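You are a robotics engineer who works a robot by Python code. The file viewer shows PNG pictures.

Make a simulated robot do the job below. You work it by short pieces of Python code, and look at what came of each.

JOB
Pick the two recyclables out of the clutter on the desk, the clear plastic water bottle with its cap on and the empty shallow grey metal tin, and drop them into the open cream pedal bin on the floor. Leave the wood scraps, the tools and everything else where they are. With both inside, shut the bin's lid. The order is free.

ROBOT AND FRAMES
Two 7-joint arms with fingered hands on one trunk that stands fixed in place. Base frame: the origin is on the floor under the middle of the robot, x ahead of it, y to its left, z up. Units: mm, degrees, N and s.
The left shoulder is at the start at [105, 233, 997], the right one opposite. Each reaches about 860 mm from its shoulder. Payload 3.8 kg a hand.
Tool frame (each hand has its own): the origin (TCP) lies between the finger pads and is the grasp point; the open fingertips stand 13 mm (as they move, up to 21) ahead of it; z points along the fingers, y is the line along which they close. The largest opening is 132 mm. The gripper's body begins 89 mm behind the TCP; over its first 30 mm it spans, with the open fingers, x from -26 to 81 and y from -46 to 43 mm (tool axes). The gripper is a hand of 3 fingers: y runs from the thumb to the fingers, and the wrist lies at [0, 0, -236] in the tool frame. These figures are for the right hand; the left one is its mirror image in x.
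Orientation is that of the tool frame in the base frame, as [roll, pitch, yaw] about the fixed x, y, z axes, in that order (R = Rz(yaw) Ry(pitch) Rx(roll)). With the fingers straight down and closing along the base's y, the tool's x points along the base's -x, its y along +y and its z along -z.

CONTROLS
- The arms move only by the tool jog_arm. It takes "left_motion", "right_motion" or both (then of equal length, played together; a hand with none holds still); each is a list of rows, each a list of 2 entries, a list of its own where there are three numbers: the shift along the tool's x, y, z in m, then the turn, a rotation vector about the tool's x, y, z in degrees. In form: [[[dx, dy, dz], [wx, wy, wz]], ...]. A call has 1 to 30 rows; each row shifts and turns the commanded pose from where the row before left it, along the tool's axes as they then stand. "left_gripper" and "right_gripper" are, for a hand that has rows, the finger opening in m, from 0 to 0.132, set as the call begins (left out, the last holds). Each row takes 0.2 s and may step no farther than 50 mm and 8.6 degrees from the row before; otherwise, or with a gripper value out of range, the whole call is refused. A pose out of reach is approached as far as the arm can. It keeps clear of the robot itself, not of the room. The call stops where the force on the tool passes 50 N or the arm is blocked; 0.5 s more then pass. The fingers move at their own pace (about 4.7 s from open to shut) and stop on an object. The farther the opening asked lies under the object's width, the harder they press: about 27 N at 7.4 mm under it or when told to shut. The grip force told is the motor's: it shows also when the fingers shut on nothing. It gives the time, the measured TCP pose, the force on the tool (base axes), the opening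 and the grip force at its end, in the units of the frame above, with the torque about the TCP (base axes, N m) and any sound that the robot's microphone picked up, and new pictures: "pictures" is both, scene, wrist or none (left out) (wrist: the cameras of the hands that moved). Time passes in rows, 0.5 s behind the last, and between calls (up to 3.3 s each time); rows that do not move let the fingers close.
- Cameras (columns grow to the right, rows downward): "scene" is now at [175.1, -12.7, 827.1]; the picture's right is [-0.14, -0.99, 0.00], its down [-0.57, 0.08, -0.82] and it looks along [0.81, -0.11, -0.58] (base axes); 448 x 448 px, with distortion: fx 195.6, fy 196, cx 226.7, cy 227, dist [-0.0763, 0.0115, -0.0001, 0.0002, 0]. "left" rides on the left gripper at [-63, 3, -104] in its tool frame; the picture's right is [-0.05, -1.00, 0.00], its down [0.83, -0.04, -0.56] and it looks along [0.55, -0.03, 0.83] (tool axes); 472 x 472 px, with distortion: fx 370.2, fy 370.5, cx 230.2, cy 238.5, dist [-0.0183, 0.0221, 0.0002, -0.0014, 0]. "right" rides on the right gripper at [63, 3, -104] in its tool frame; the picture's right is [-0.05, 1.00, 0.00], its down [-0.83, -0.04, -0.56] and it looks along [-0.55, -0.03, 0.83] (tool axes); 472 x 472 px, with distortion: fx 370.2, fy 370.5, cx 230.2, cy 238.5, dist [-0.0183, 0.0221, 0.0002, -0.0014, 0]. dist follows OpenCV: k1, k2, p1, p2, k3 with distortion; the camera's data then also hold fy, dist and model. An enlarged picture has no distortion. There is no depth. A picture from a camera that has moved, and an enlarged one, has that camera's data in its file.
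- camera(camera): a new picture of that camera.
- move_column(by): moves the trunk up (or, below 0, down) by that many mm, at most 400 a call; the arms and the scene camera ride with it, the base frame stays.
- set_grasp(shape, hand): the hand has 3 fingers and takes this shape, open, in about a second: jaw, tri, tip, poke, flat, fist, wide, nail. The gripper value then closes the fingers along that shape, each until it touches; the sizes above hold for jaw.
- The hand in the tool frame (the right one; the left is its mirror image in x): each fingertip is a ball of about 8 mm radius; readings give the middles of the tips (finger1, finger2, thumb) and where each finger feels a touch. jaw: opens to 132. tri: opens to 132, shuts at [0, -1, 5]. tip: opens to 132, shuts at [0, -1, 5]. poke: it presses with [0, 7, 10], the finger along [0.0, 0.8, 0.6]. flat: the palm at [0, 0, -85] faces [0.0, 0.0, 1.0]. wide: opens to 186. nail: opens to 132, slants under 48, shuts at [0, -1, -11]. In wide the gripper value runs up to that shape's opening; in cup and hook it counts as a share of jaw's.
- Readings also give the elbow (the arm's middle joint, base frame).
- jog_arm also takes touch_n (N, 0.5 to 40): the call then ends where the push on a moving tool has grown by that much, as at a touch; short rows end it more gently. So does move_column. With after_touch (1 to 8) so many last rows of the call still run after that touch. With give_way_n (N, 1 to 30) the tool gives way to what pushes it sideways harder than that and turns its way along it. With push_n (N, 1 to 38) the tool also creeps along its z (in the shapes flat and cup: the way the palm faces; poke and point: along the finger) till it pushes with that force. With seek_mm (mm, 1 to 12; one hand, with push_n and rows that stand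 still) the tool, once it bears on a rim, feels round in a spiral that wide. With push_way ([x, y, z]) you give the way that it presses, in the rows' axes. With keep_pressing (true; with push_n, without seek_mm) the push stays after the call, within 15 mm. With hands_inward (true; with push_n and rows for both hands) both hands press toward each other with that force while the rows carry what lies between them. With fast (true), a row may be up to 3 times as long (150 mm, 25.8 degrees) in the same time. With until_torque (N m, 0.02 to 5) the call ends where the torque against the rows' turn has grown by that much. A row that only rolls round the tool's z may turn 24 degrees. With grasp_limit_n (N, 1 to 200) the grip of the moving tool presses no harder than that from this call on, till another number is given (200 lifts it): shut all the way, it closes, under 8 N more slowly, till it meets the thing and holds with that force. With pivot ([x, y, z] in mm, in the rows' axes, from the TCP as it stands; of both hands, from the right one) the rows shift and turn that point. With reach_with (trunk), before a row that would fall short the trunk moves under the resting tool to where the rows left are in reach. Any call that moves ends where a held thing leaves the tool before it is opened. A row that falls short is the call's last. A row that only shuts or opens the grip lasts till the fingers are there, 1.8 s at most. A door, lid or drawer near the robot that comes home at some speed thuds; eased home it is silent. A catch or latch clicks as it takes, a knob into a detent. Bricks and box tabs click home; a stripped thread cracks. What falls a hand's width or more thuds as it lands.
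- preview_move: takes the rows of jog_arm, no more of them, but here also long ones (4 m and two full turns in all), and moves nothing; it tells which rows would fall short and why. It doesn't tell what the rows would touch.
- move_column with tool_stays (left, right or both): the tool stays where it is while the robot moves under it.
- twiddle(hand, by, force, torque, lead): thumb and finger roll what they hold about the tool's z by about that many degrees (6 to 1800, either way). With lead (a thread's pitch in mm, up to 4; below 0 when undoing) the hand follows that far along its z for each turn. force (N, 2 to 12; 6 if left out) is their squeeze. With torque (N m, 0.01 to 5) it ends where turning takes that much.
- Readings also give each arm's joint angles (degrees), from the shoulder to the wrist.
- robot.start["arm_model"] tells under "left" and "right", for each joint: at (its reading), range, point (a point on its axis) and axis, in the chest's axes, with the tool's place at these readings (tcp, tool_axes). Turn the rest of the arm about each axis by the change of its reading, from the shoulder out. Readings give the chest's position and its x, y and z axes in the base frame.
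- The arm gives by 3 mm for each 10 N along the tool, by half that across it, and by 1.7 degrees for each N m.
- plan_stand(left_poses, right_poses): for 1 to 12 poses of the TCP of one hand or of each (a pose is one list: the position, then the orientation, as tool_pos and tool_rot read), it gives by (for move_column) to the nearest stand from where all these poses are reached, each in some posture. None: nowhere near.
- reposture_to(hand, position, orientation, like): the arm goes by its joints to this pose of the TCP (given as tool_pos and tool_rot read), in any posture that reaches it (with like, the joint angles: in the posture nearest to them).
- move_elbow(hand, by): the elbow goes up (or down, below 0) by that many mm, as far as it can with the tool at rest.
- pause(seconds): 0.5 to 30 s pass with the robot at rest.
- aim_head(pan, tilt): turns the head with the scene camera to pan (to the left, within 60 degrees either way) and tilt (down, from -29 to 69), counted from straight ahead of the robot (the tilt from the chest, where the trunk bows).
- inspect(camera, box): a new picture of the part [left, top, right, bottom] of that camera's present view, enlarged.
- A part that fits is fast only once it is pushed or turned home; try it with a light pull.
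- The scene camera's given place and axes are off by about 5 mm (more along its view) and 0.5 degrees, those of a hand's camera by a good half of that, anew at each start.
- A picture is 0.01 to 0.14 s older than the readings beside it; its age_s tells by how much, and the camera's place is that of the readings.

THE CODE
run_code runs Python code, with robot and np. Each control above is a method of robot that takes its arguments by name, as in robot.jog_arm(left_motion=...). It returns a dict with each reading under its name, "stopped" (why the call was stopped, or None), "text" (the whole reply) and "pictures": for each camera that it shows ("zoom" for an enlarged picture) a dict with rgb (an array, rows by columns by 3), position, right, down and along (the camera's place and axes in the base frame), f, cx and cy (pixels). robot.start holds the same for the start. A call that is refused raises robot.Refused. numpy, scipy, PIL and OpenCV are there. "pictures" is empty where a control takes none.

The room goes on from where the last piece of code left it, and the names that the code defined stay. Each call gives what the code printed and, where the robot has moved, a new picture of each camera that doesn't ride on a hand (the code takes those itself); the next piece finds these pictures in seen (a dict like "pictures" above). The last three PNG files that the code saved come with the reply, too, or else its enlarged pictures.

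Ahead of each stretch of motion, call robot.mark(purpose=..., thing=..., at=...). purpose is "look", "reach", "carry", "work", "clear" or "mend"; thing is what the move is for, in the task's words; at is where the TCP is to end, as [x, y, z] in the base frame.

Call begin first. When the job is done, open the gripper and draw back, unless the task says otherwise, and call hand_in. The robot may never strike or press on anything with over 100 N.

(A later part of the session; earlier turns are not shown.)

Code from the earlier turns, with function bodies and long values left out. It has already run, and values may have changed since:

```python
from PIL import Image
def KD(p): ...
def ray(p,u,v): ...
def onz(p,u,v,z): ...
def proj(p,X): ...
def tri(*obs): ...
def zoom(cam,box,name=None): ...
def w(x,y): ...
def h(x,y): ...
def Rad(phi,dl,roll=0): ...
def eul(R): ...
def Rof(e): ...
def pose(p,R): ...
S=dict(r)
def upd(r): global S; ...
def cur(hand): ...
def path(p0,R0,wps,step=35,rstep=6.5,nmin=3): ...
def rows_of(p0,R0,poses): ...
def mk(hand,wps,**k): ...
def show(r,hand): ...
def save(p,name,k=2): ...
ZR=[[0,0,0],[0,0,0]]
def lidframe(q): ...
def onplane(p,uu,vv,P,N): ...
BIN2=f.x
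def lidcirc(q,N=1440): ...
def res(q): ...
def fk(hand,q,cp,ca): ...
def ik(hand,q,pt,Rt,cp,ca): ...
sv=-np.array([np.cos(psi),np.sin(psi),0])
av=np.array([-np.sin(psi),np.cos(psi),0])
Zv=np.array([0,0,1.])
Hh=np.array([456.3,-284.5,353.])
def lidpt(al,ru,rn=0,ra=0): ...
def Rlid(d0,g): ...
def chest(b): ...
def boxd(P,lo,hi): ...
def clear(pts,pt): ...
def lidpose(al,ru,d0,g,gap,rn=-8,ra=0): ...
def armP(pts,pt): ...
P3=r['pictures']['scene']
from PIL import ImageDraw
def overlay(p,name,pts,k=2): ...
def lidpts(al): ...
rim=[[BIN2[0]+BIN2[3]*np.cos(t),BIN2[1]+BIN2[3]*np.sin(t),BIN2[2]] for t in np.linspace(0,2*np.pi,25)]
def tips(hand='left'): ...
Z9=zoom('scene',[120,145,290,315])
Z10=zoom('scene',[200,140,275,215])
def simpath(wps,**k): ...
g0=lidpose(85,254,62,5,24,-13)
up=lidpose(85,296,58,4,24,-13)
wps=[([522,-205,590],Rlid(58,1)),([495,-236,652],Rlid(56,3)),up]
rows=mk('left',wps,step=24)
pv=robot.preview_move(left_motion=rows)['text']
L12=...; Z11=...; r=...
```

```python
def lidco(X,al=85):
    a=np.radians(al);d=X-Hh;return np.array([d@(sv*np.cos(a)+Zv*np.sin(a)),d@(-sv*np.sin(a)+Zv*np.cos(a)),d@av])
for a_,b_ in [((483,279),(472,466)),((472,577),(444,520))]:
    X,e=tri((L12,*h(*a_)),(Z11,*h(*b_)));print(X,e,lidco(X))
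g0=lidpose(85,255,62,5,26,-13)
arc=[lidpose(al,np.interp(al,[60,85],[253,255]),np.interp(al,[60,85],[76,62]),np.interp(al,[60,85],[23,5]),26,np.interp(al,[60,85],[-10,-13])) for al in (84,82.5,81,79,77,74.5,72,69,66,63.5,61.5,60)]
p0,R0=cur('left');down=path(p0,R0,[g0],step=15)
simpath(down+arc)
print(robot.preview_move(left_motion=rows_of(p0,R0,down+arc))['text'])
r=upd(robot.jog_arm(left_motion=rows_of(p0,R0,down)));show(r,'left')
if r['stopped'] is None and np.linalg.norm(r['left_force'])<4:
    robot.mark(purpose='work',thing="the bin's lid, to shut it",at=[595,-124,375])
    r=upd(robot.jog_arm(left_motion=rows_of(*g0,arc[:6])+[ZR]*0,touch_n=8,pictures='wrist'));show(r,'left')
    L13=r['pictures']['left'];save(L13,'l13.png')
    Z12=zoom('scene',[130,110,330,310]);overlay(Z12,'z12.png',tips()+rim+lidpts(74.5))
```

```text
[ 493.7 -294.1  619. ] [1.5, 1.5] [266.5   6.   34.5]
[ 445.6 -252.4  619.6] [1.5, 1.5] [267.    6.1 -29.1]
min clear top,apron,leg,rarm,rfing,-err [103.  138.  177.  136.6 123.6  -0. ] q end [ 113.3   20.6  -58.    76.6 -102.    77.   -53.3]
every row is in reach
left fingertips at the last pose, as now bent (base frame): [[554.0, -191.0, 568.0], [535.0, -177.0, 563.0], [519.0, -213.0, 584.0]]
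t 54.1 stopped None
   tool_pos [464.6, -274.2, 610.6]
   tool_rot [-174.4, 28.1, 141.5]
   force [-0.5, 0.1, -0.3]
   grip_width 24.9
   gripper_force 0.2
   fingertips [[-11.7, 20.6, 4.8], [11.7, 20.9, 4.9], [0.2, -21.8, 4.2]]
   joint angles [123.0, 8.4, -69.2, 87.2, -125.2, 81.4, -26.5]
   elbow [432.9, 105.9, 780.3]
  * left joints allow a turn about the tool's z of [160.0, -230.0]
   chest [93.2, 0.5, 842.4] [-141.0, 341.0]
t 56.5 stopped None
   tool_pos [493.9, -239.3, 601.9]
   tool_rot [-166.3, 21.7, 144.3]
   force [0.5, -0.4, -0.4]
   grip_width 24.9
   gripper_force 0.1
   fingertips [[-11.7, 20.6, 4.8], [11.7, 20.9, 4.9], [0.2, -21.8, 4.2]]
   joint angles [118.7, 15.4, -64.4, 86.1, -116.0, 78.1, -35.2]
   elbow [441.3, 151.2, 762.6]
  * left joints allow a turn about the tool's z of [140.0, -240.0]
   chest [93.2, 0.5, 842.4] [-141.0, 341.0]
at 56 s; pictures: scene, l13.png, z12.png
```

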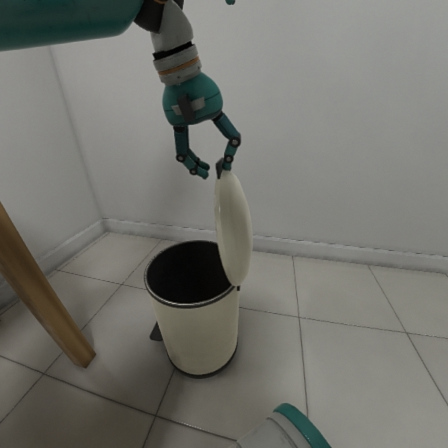

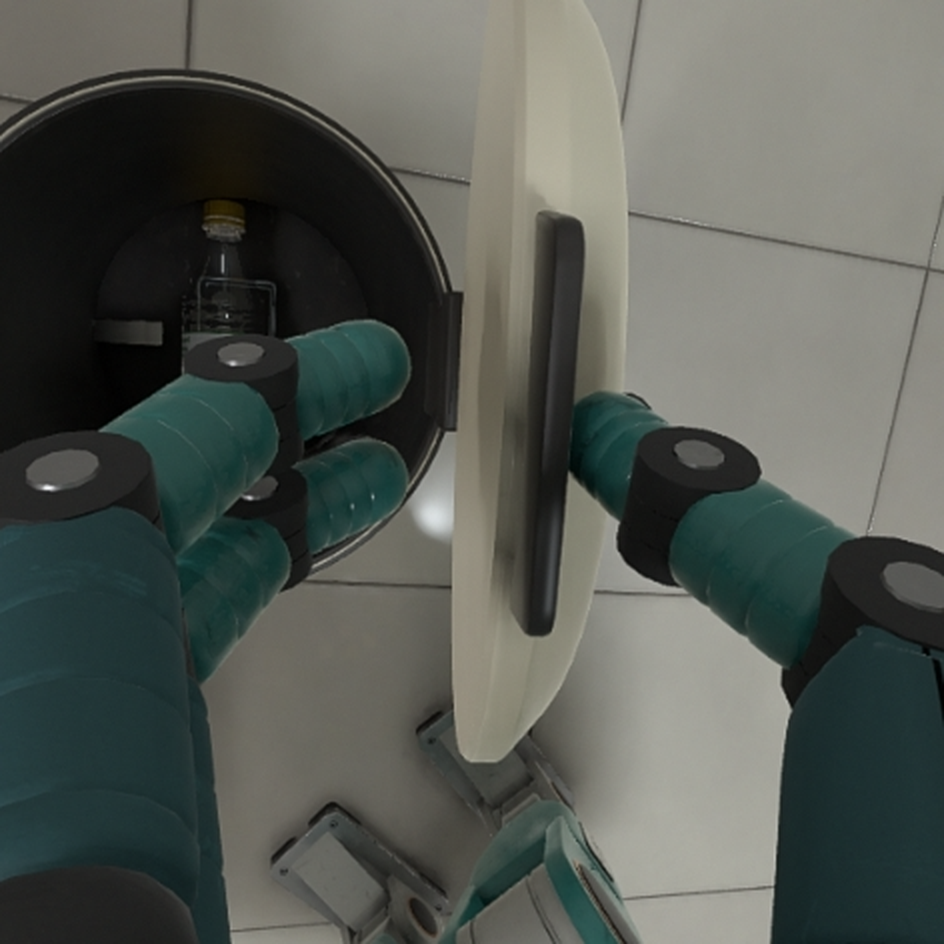

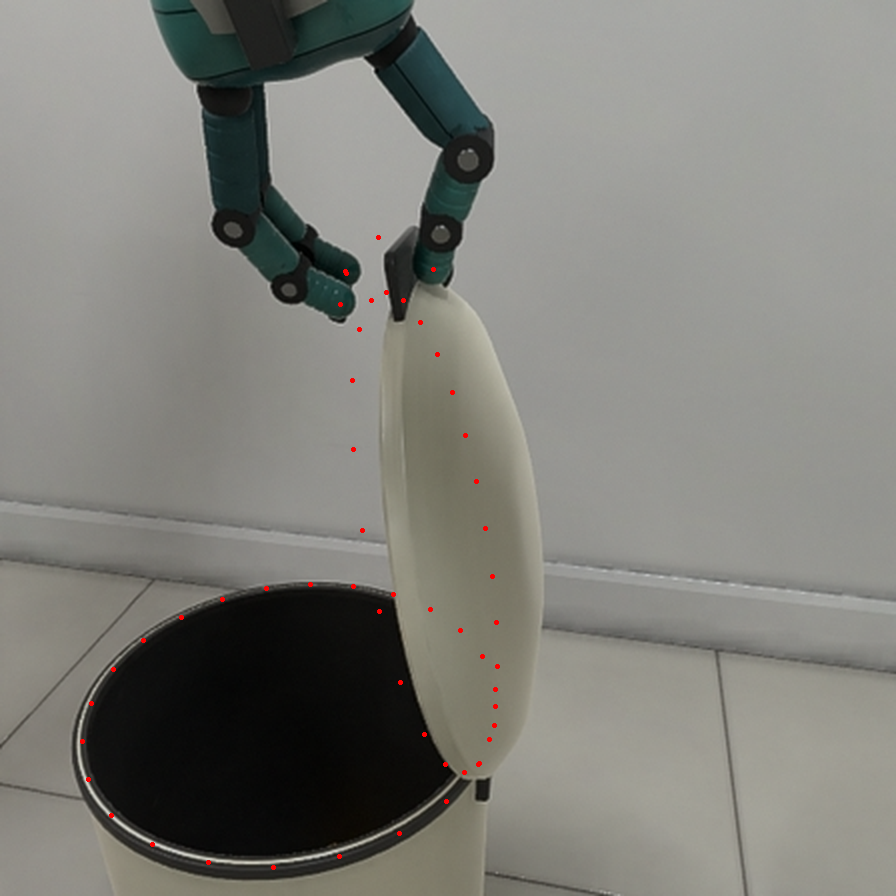

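```python
arc2=[lidpose(al,np.interp(al,[48,60,85],[254,253,255]),np.interp(al,[48,60,85],[81,76,62]),np.interp(al,[48,60,85],[31,23,5]),26,np.interp(al,[48,60,85],[-9,-10,-13])) for al in (73,70.5,67.5,64.5,61.5,58.5,55.5,52.5,50,48.5,48)]
simpath(arc2)
rows=rows_of(*arc[5],arc2);pv=robot.preview_move(left_motion=rows)['text'];print(pv)
if 'every row is in reach' in pv:
    r=upd(robot.jog_arm(left_motion=rows,pictures='wrist'));show(r,'left')
    L14=r['pictures']['left'];save(L14,'l14.png')
    Z13=zoom('scene',[100,120,300,320]);overlay(Z13,'z13.png',tips()+rim+lidpts(48))
```

```text
min clear top,apron,leg,rarm,rfing,-err [ 97.  132.  149.  203.9 123.8  -0. ] q end [110.   21.4 -54.4  64.  -92.3  78.2 -69.4]
every row is in reach
left fingertips at the last pose, as now bent (base frame): [[582.0, -160.0, 536.0], [563.0, -146.0, 533.0], [548.0, -180.0, 557.0]]
t 59.2 stopped None
   tool_pos [561.5, -163.6, 548.6]
   tool_rot [-148.4, 7.7, 143.7]
   force [0.2, 0.0, -0.1]
   grip_width 25.3
   gripper_force 0.1
   fingertips [[-11.7, 22.0, 5.1], [11.7, 20.9, 4.9], [0.2, -21.8, 4.2]]
   joint angles [110.2, 21.0, -54.7, 63.0, -92.0, 77.8, -70.0]
   elbow [441.1, 193.8, 730.4]
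  * left_touch [[-12.0, 14.2, 4.6], None, None]
  * left joints allow a turn about the tool's z of [100.0, -240.0]
   chest [93.2, 0.5, 842.4] [-141.0, 341.0]
at 59 s; pictures: scene, l14.png, z13.png
```

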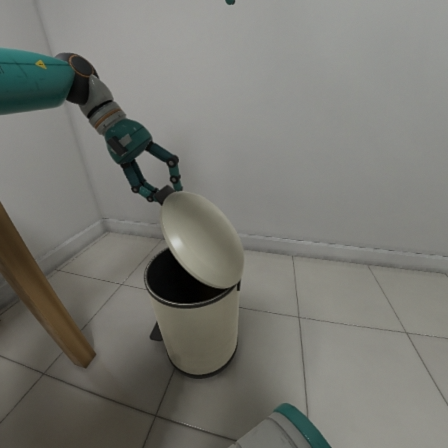

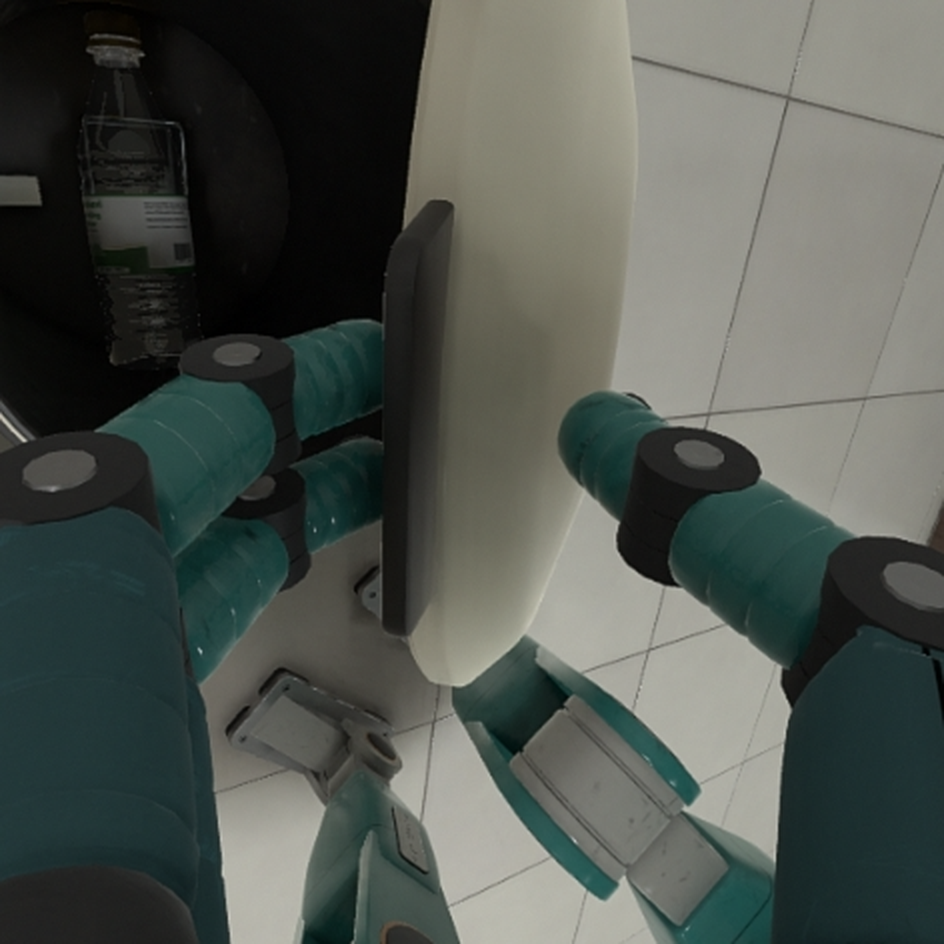

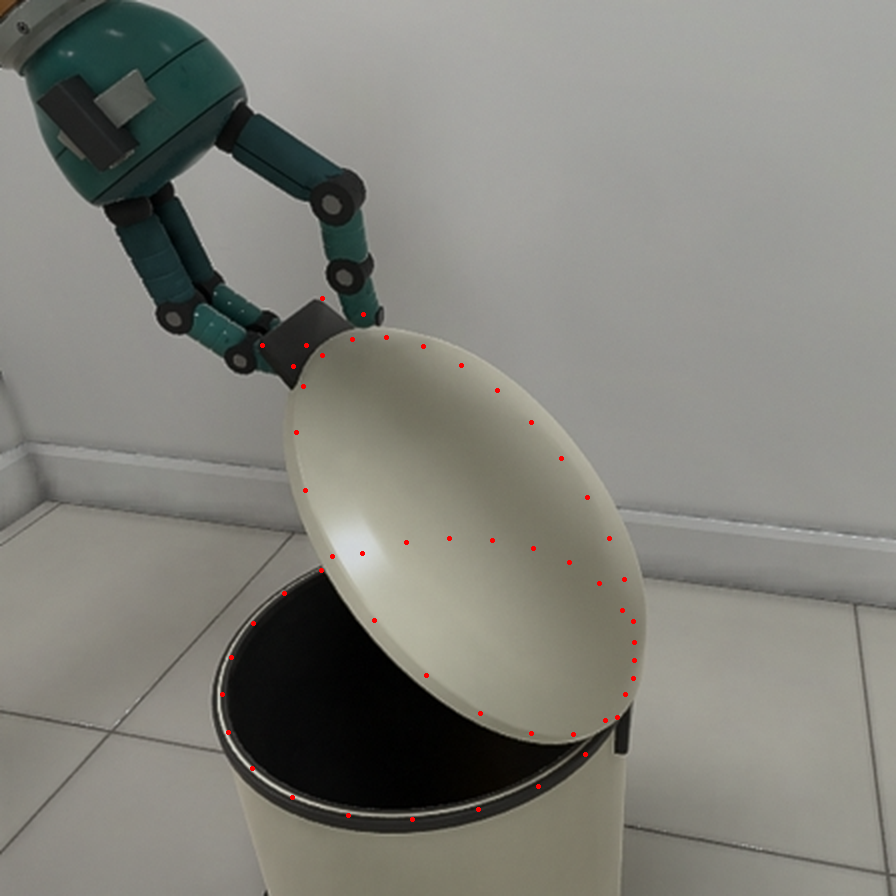

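```python
def lp(al,gap):
    A_=[-3,10,22,35,48]
    return lidpose(al,np.interp(al,A_,[260,257,255,254,254]),np.interp(al,A_,[66,73,80,82,81]),np.interp(al,A_,[40,40,39,37,31]),gap,-9)
als=np.r_[47,np.linspace(45.3,23,14),22]
arc3=[lp(al,min(105,26+28*0.2*(i+1))) for i,al in enumerate(als)]
arc4=[lp(al,105) for al in (21,19,16.5,14,11.5,9,7,5.2,3.6,2.4,1.4,0.6,-0.1,-0.8,-1.5,-2.2,-3)]
simpath(arc3);simpath(arc3+arc4)
rows=rows_of(*arc2[-1],arc3);pv=robot.preview_move(left_motion=rows_of(*arc2[-1],arc3[1::2]+arc4))['text'];print(pv)
if 'every row is in reach' in pv:
    r=upd(robot.jog_arm(left_motion=rows,left_gripper=0.105,pictures='wrist'));show(r,'left');print(arc3[-1][0],[lidco(t,22) for t in tips()])
    L15=r['pictures']['left'];save(L15,'l15.png')
    Z14=zoom('scene',[70,130,270,330]);overlay(Z14,'z14.png',tips()+rim+lidpts(22))
```

```text
min clear top,apron,leg,rarm,rfing,-err [ 98.  130.  119.  323.8 195.8  -0. ] q end [103.7  19.9 -51.3  49.8 -87.   74.7 -87.1]
min clear top,apron,leg,rarm,rfing,-err [ 98.  122.  106.  323.8 195.8  -0. ] q end [ 90.4  19.3 -48.6  47.1 -89.2  55.6 -99.9]
every row is in reach
left fingertips at the last pose, as now bent (base frame): [[617.0, -118.0, 357.0], [596.0, -109.0, 350.0], [585.0, -138.0, 382.0]]
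t 62.9 stopped None
   tool_pos [583.7, -138.4, 478.6]
   tool_rot [-140.6, 8.0, 145.3]
   force [0.1, 1.8, -0.5]
   grip_width 104.7
   gripper_force 0.1
   fingertips [[-11.9, 59.4, 5.1], [11.9, 60.6, 5.2], [0.2, -60.3, 3.9]]
   joint angles [103.8, 19.6, -51.6, 49.4, -86.9, 74.3, -87.5]
   elbow [425.6, 195.8, 695.2]
  * left_touch [[-12.2, 56.9, -11.8], [11.6, 56.5, -15.5], None]
  * left joints allow a turn about the tool's z of [80.0, -260.0]
   chest [93.2, 0.5, 842.4] [-141.0, 341.0]
[ 584.5 -135.7  481.6] [array([253.1,  -9.5,  13.1]), array([249.9, -12.7, -10.3]), array([194.1,  94.7,   0.6])]
at 63 s; pictures: scene, l15.png, z14.png
```

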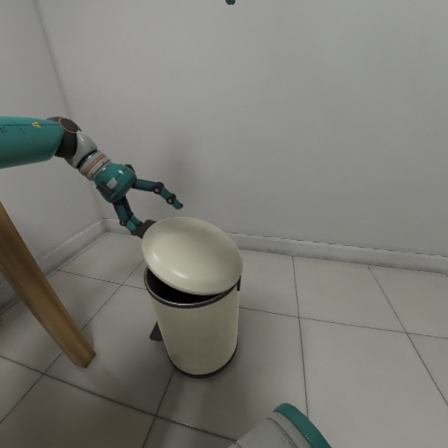

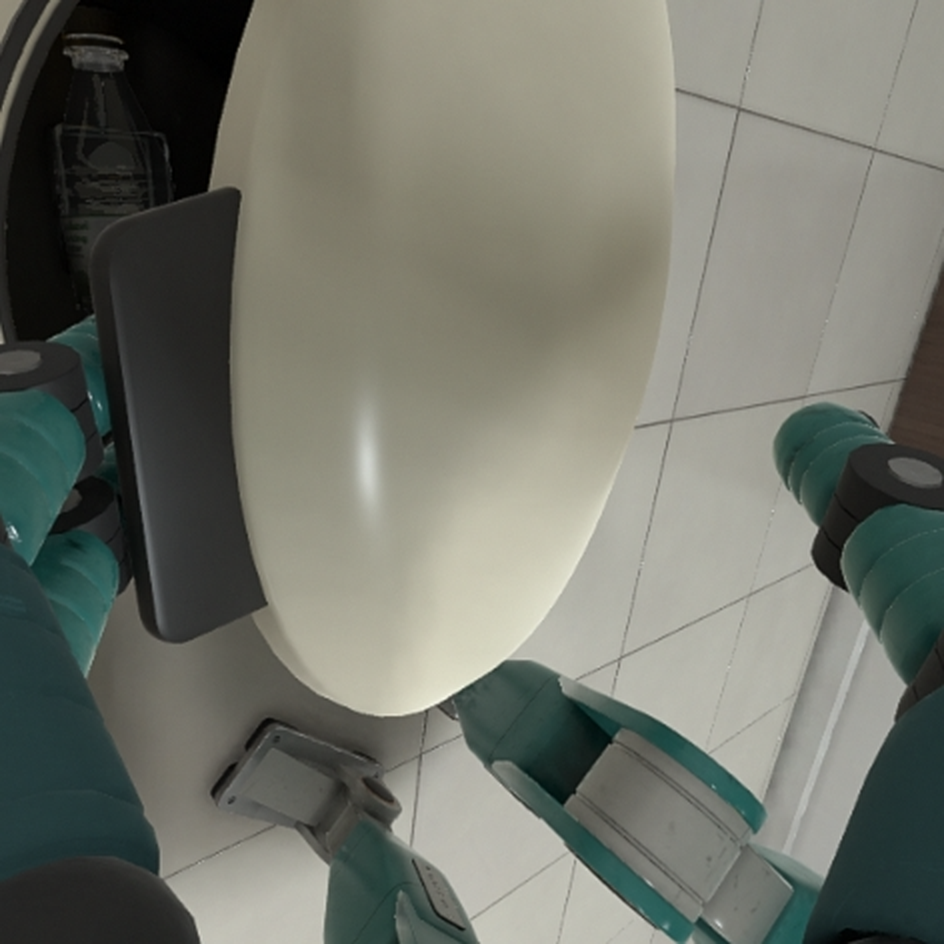

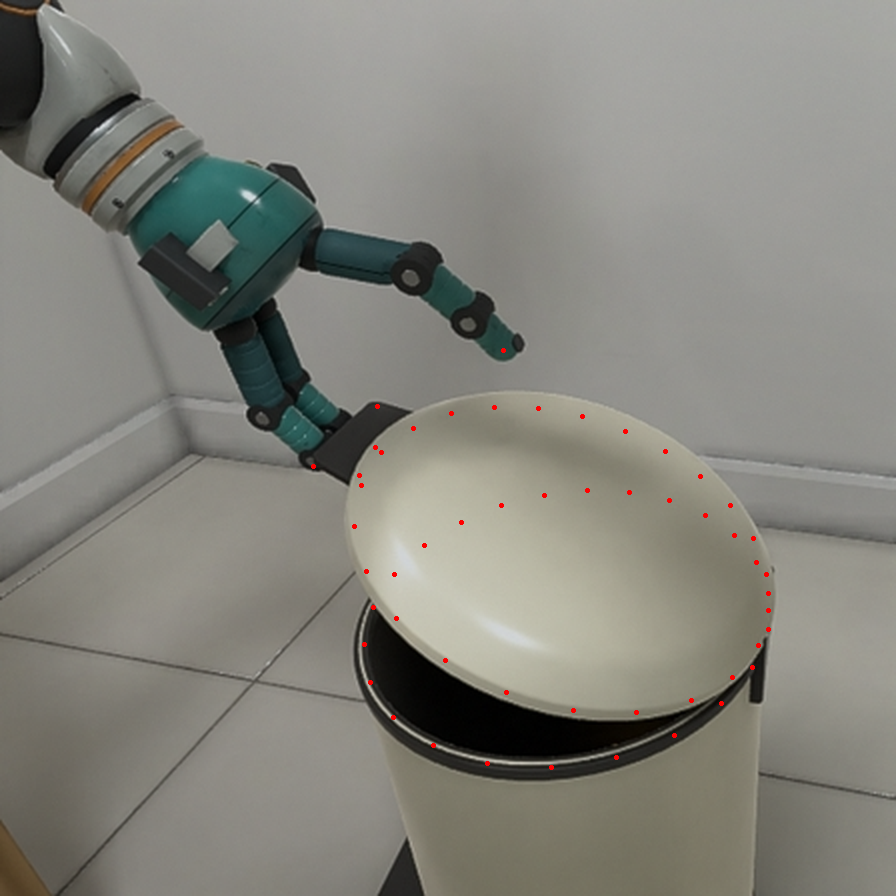

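```python
arc4b=[(p+sv*2.5*min(1,(i+1)/8),R) for i,(p,R) in enumerate(arc4)]
rows=rows_of(*arc3[-1],arc4b);pv=robot.preview_move(left_motion=rows)['text'];print(pv)
if 'every row is in reach' in pv:
    r=upd(robot.jog_arm(left_motion=rows,pictures='wrist'));show(r,'left');print(arc4b[-1][0],[lidco(t,0) for t in tips()])
    L16=r['pictures']['left'];save(L16,'l16.png')
    Z15=zoom('scene',[70,150,270,350]);overlay(Z15,'z15.png',tips()+rim)
```

```text
every row is in reach
left fingertips at the last pose, as now bent (base frame): [[638.0, -94.0, 333.0], [618.0, -84.0, 325.0], [567.0, -158.0, 408.0]]
t 66.6 stopped None
   tool_pos [598.0, -121.3, 372.1]
   tool_rot [-137.3, 17.9, 154.7]
   force [0.7, -0.5, -0.7]
   grip_width 105.4
   gripper_force 0.1
   fingertips [[-11.9, 59.9, 6.0], [11.9, 60.6, 5.2], [0.2, -60.3, 3.9]]
   joint angles [91.2, 18.6, -49.0, 44.9, -87.9, 55.8, -101.4]
   elbow [389.8, 214.2, 631.4]
  * left joints allow a turn about the tool's z of [70.0, -270.0]
   chest [93.2, 0.5, 842.4] [-141.0, 341.0]
[ 598.3 -118.   372.3] [array([261.4, -20.1,  13.3]), array([256.3, -27.3,  -8.8]), array([167.7,  55.2,   1.1])]
at 67 s; pictures: scene, l16.png, z15.png
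```

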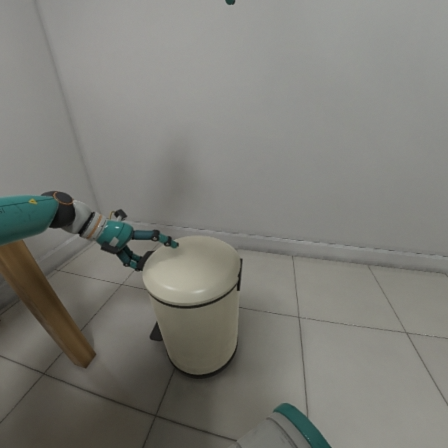

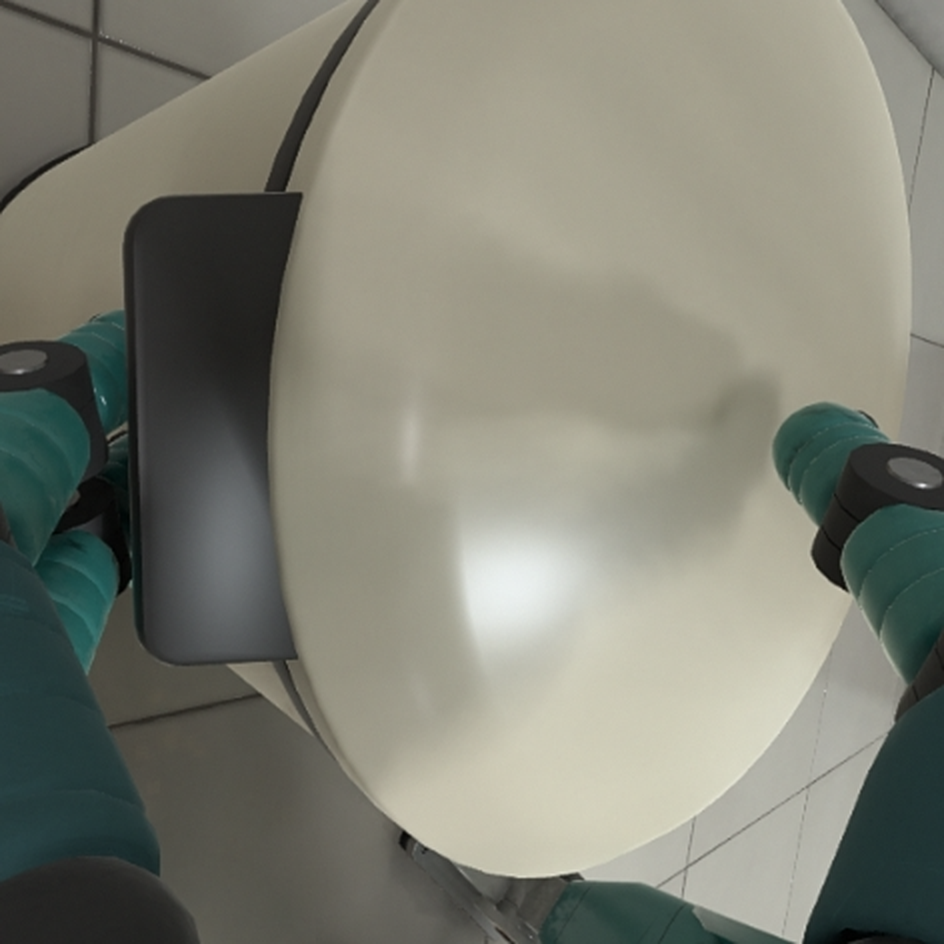

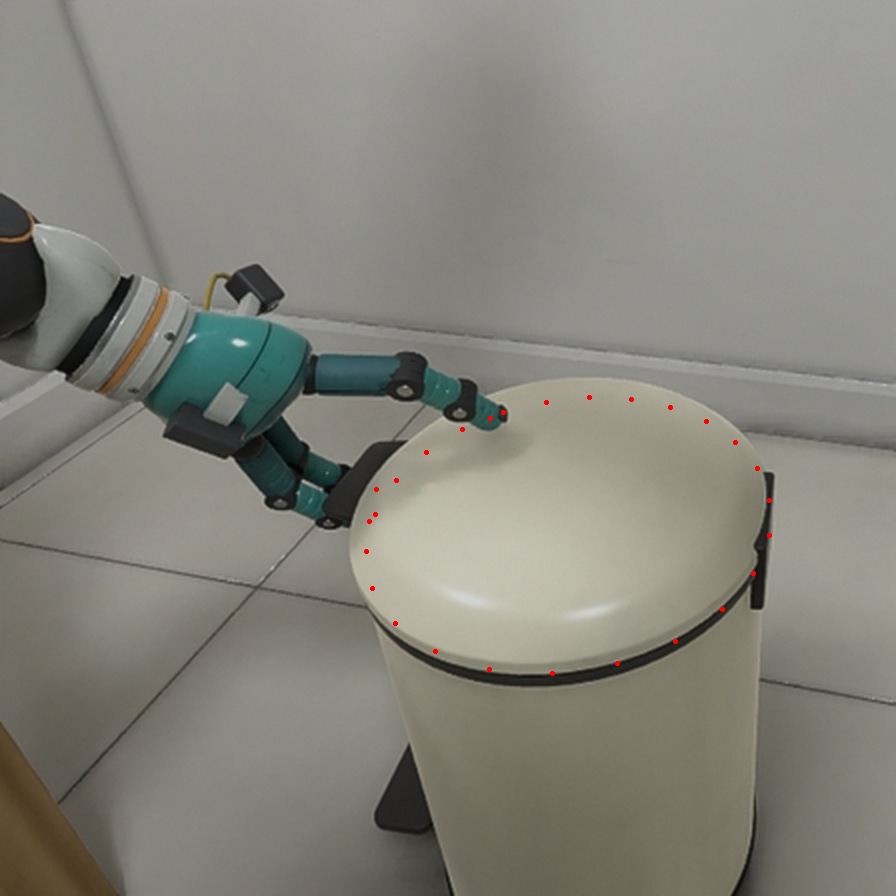

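```python
p0,R0=cur('left')
wps=[(p0+sv*24+Zv*10,R0),(p0+sv*27+Zv*50,Rlid(71,33)),(p0+sv*35+av*25+Zv*150,Rlid(80,10))]
ps=path(p0,R0,wps,step=16,rstep=4)
simpath(ps)
for p,R in ps[:8]: print([lidco(p+R@np.array(t),0) for t in S['left_fingertips']])
rows=rows_of(p0,R0,ps);pv=robot.preview_move(left_motion=rows)['text'];print(len(rows),pv)
```

```text
min clear top,apron,leg,rarm,rfing,-err [ 86.  116.   86.  318.3 191.   -0. ] q end [ 116.5   20.3  -63.1   54.  -103.3   78.5  -73.9]
[array([267.9, -19. ,  13.3]), array([262.8, -26.2,  -8.8]), array([174.2,  56.3,   1.1])]
[array([279.4, -15.4,  13.3]), array([274.2, -22.6,  -8.8]), array([185.7,  60. ,   1.1])]
[array([286.6,  -6.4,  13.2]), array([281.7, -13.5,  -9. ]), array([191.8,  67.6,   1.1])]
[array([289.5,  10.3,  12.8]), array([285.3,   3.6,  -9.6]), array([191.5,  80. ,   0.8])]
[array([291.8,  29.8,  12.9]), array([288.3,  23.4,  -9.8]), array([190.7,  94.9,   0.8])]
[array([294.3,  47.6,  13.7]), array([291.5,  41.6,  -9.2]), array([189.9, 107.3,   1.9])]
[array([297.1,  65.5,  15.4]), array([294.8,  59.8,  -7.6]), array([189.4, 119.1,   3.9])]
[array([299.8,  83.4,  18.1]), array([298. ,  78.1,  -5.1]), array([189.2, 130.7,   6.8])]
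13 every row is in reach
left fingertips at the last pose, as now bent (base frame): [[687.0, -74.0, 507.0], [669.0, -58.0, 504.0], [600.0, -156.0, 528.0]]
at 67 s; pictures: scene
```

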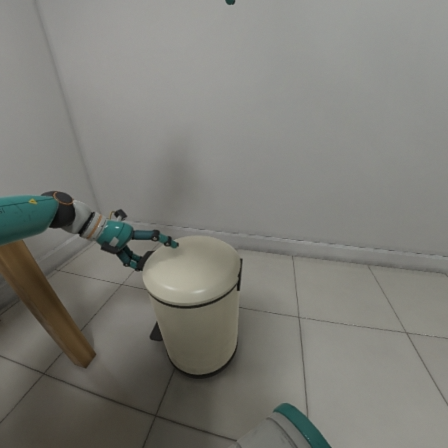

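```python
robot.mark(purpose='clear',thing="the bin's lid",at=wps[-1][0].tolist())
r=upd(robot.jog_arm(left_motion=rows,left_gripper=0.132,pictures='wrist'));show(r,'left')
L17=r['pictures']['left'];overlay(L17,'l17.png',rim)
Z16=zoom('scene',[125,215,265,355]);save(Z16,'z16.png')
```

```text
t 69.7 stopped None
   tool_pos [638.0, -109.2, 520.5]
   tool_rot [-169.8, 10.5, 140.9]
   force [0.0, 0.4, 0.8]
   grip_width 131.8
   gripper_force 0.1
   fingertips [[-11.4, 74.1, 5.5], [11.6, 74.4, 5.6], [0.0, -74.8, 4.3]]
   joint angles [115.9, 21.6, -63.7, 56.3, -103.3, 77.6, -72.8]
   elbow [452.5, 188.2, 756.9]
  * left joints allow a turn about the tool's z of [100.0, -250.0]
   chest [93.2, 0.5, 842.4] [-141.0, 341.0]
at 70 s; pictures: scene, l17.png, z16.png
```

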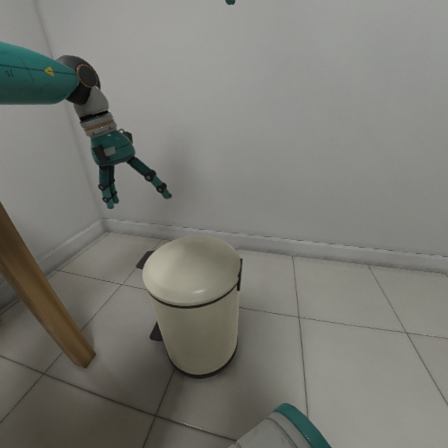

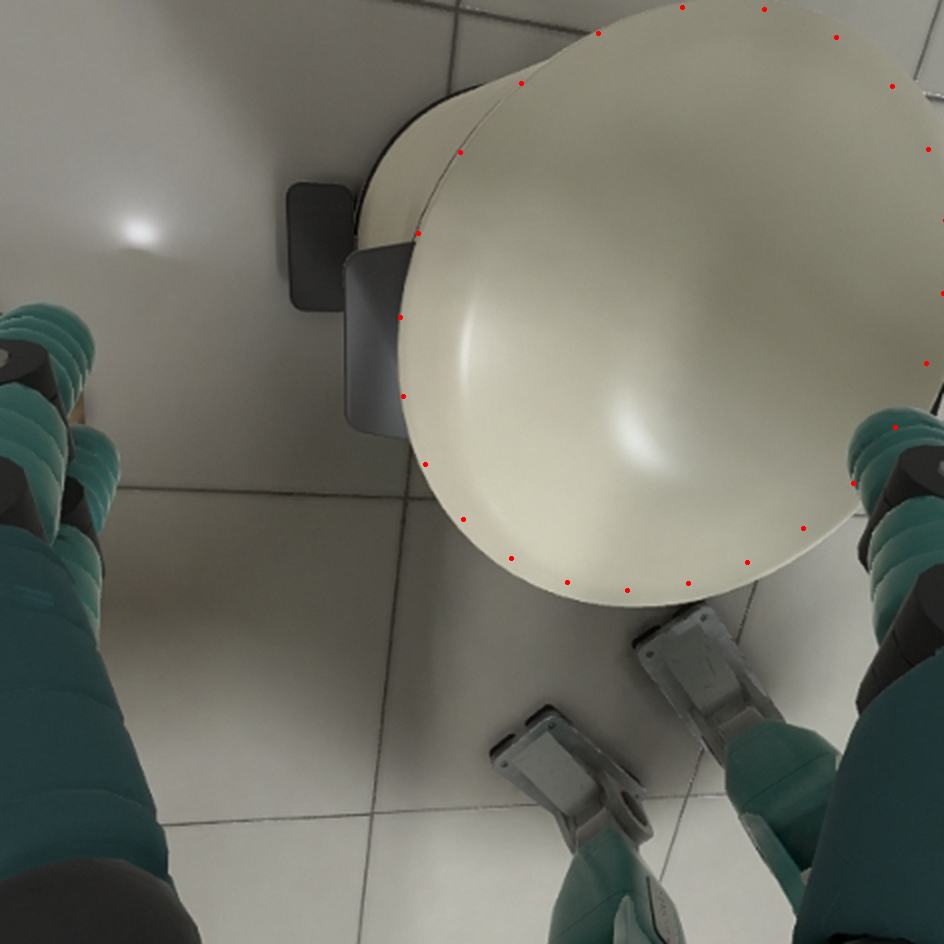

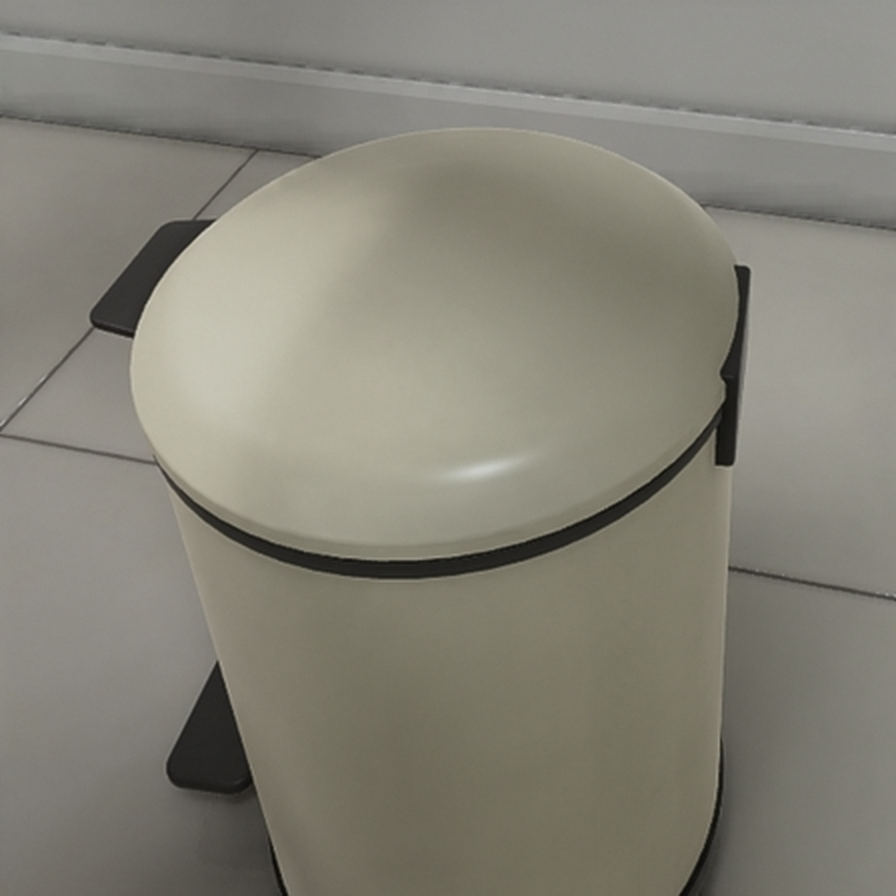

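Request:
hand_in()

```text
Handed in.
```

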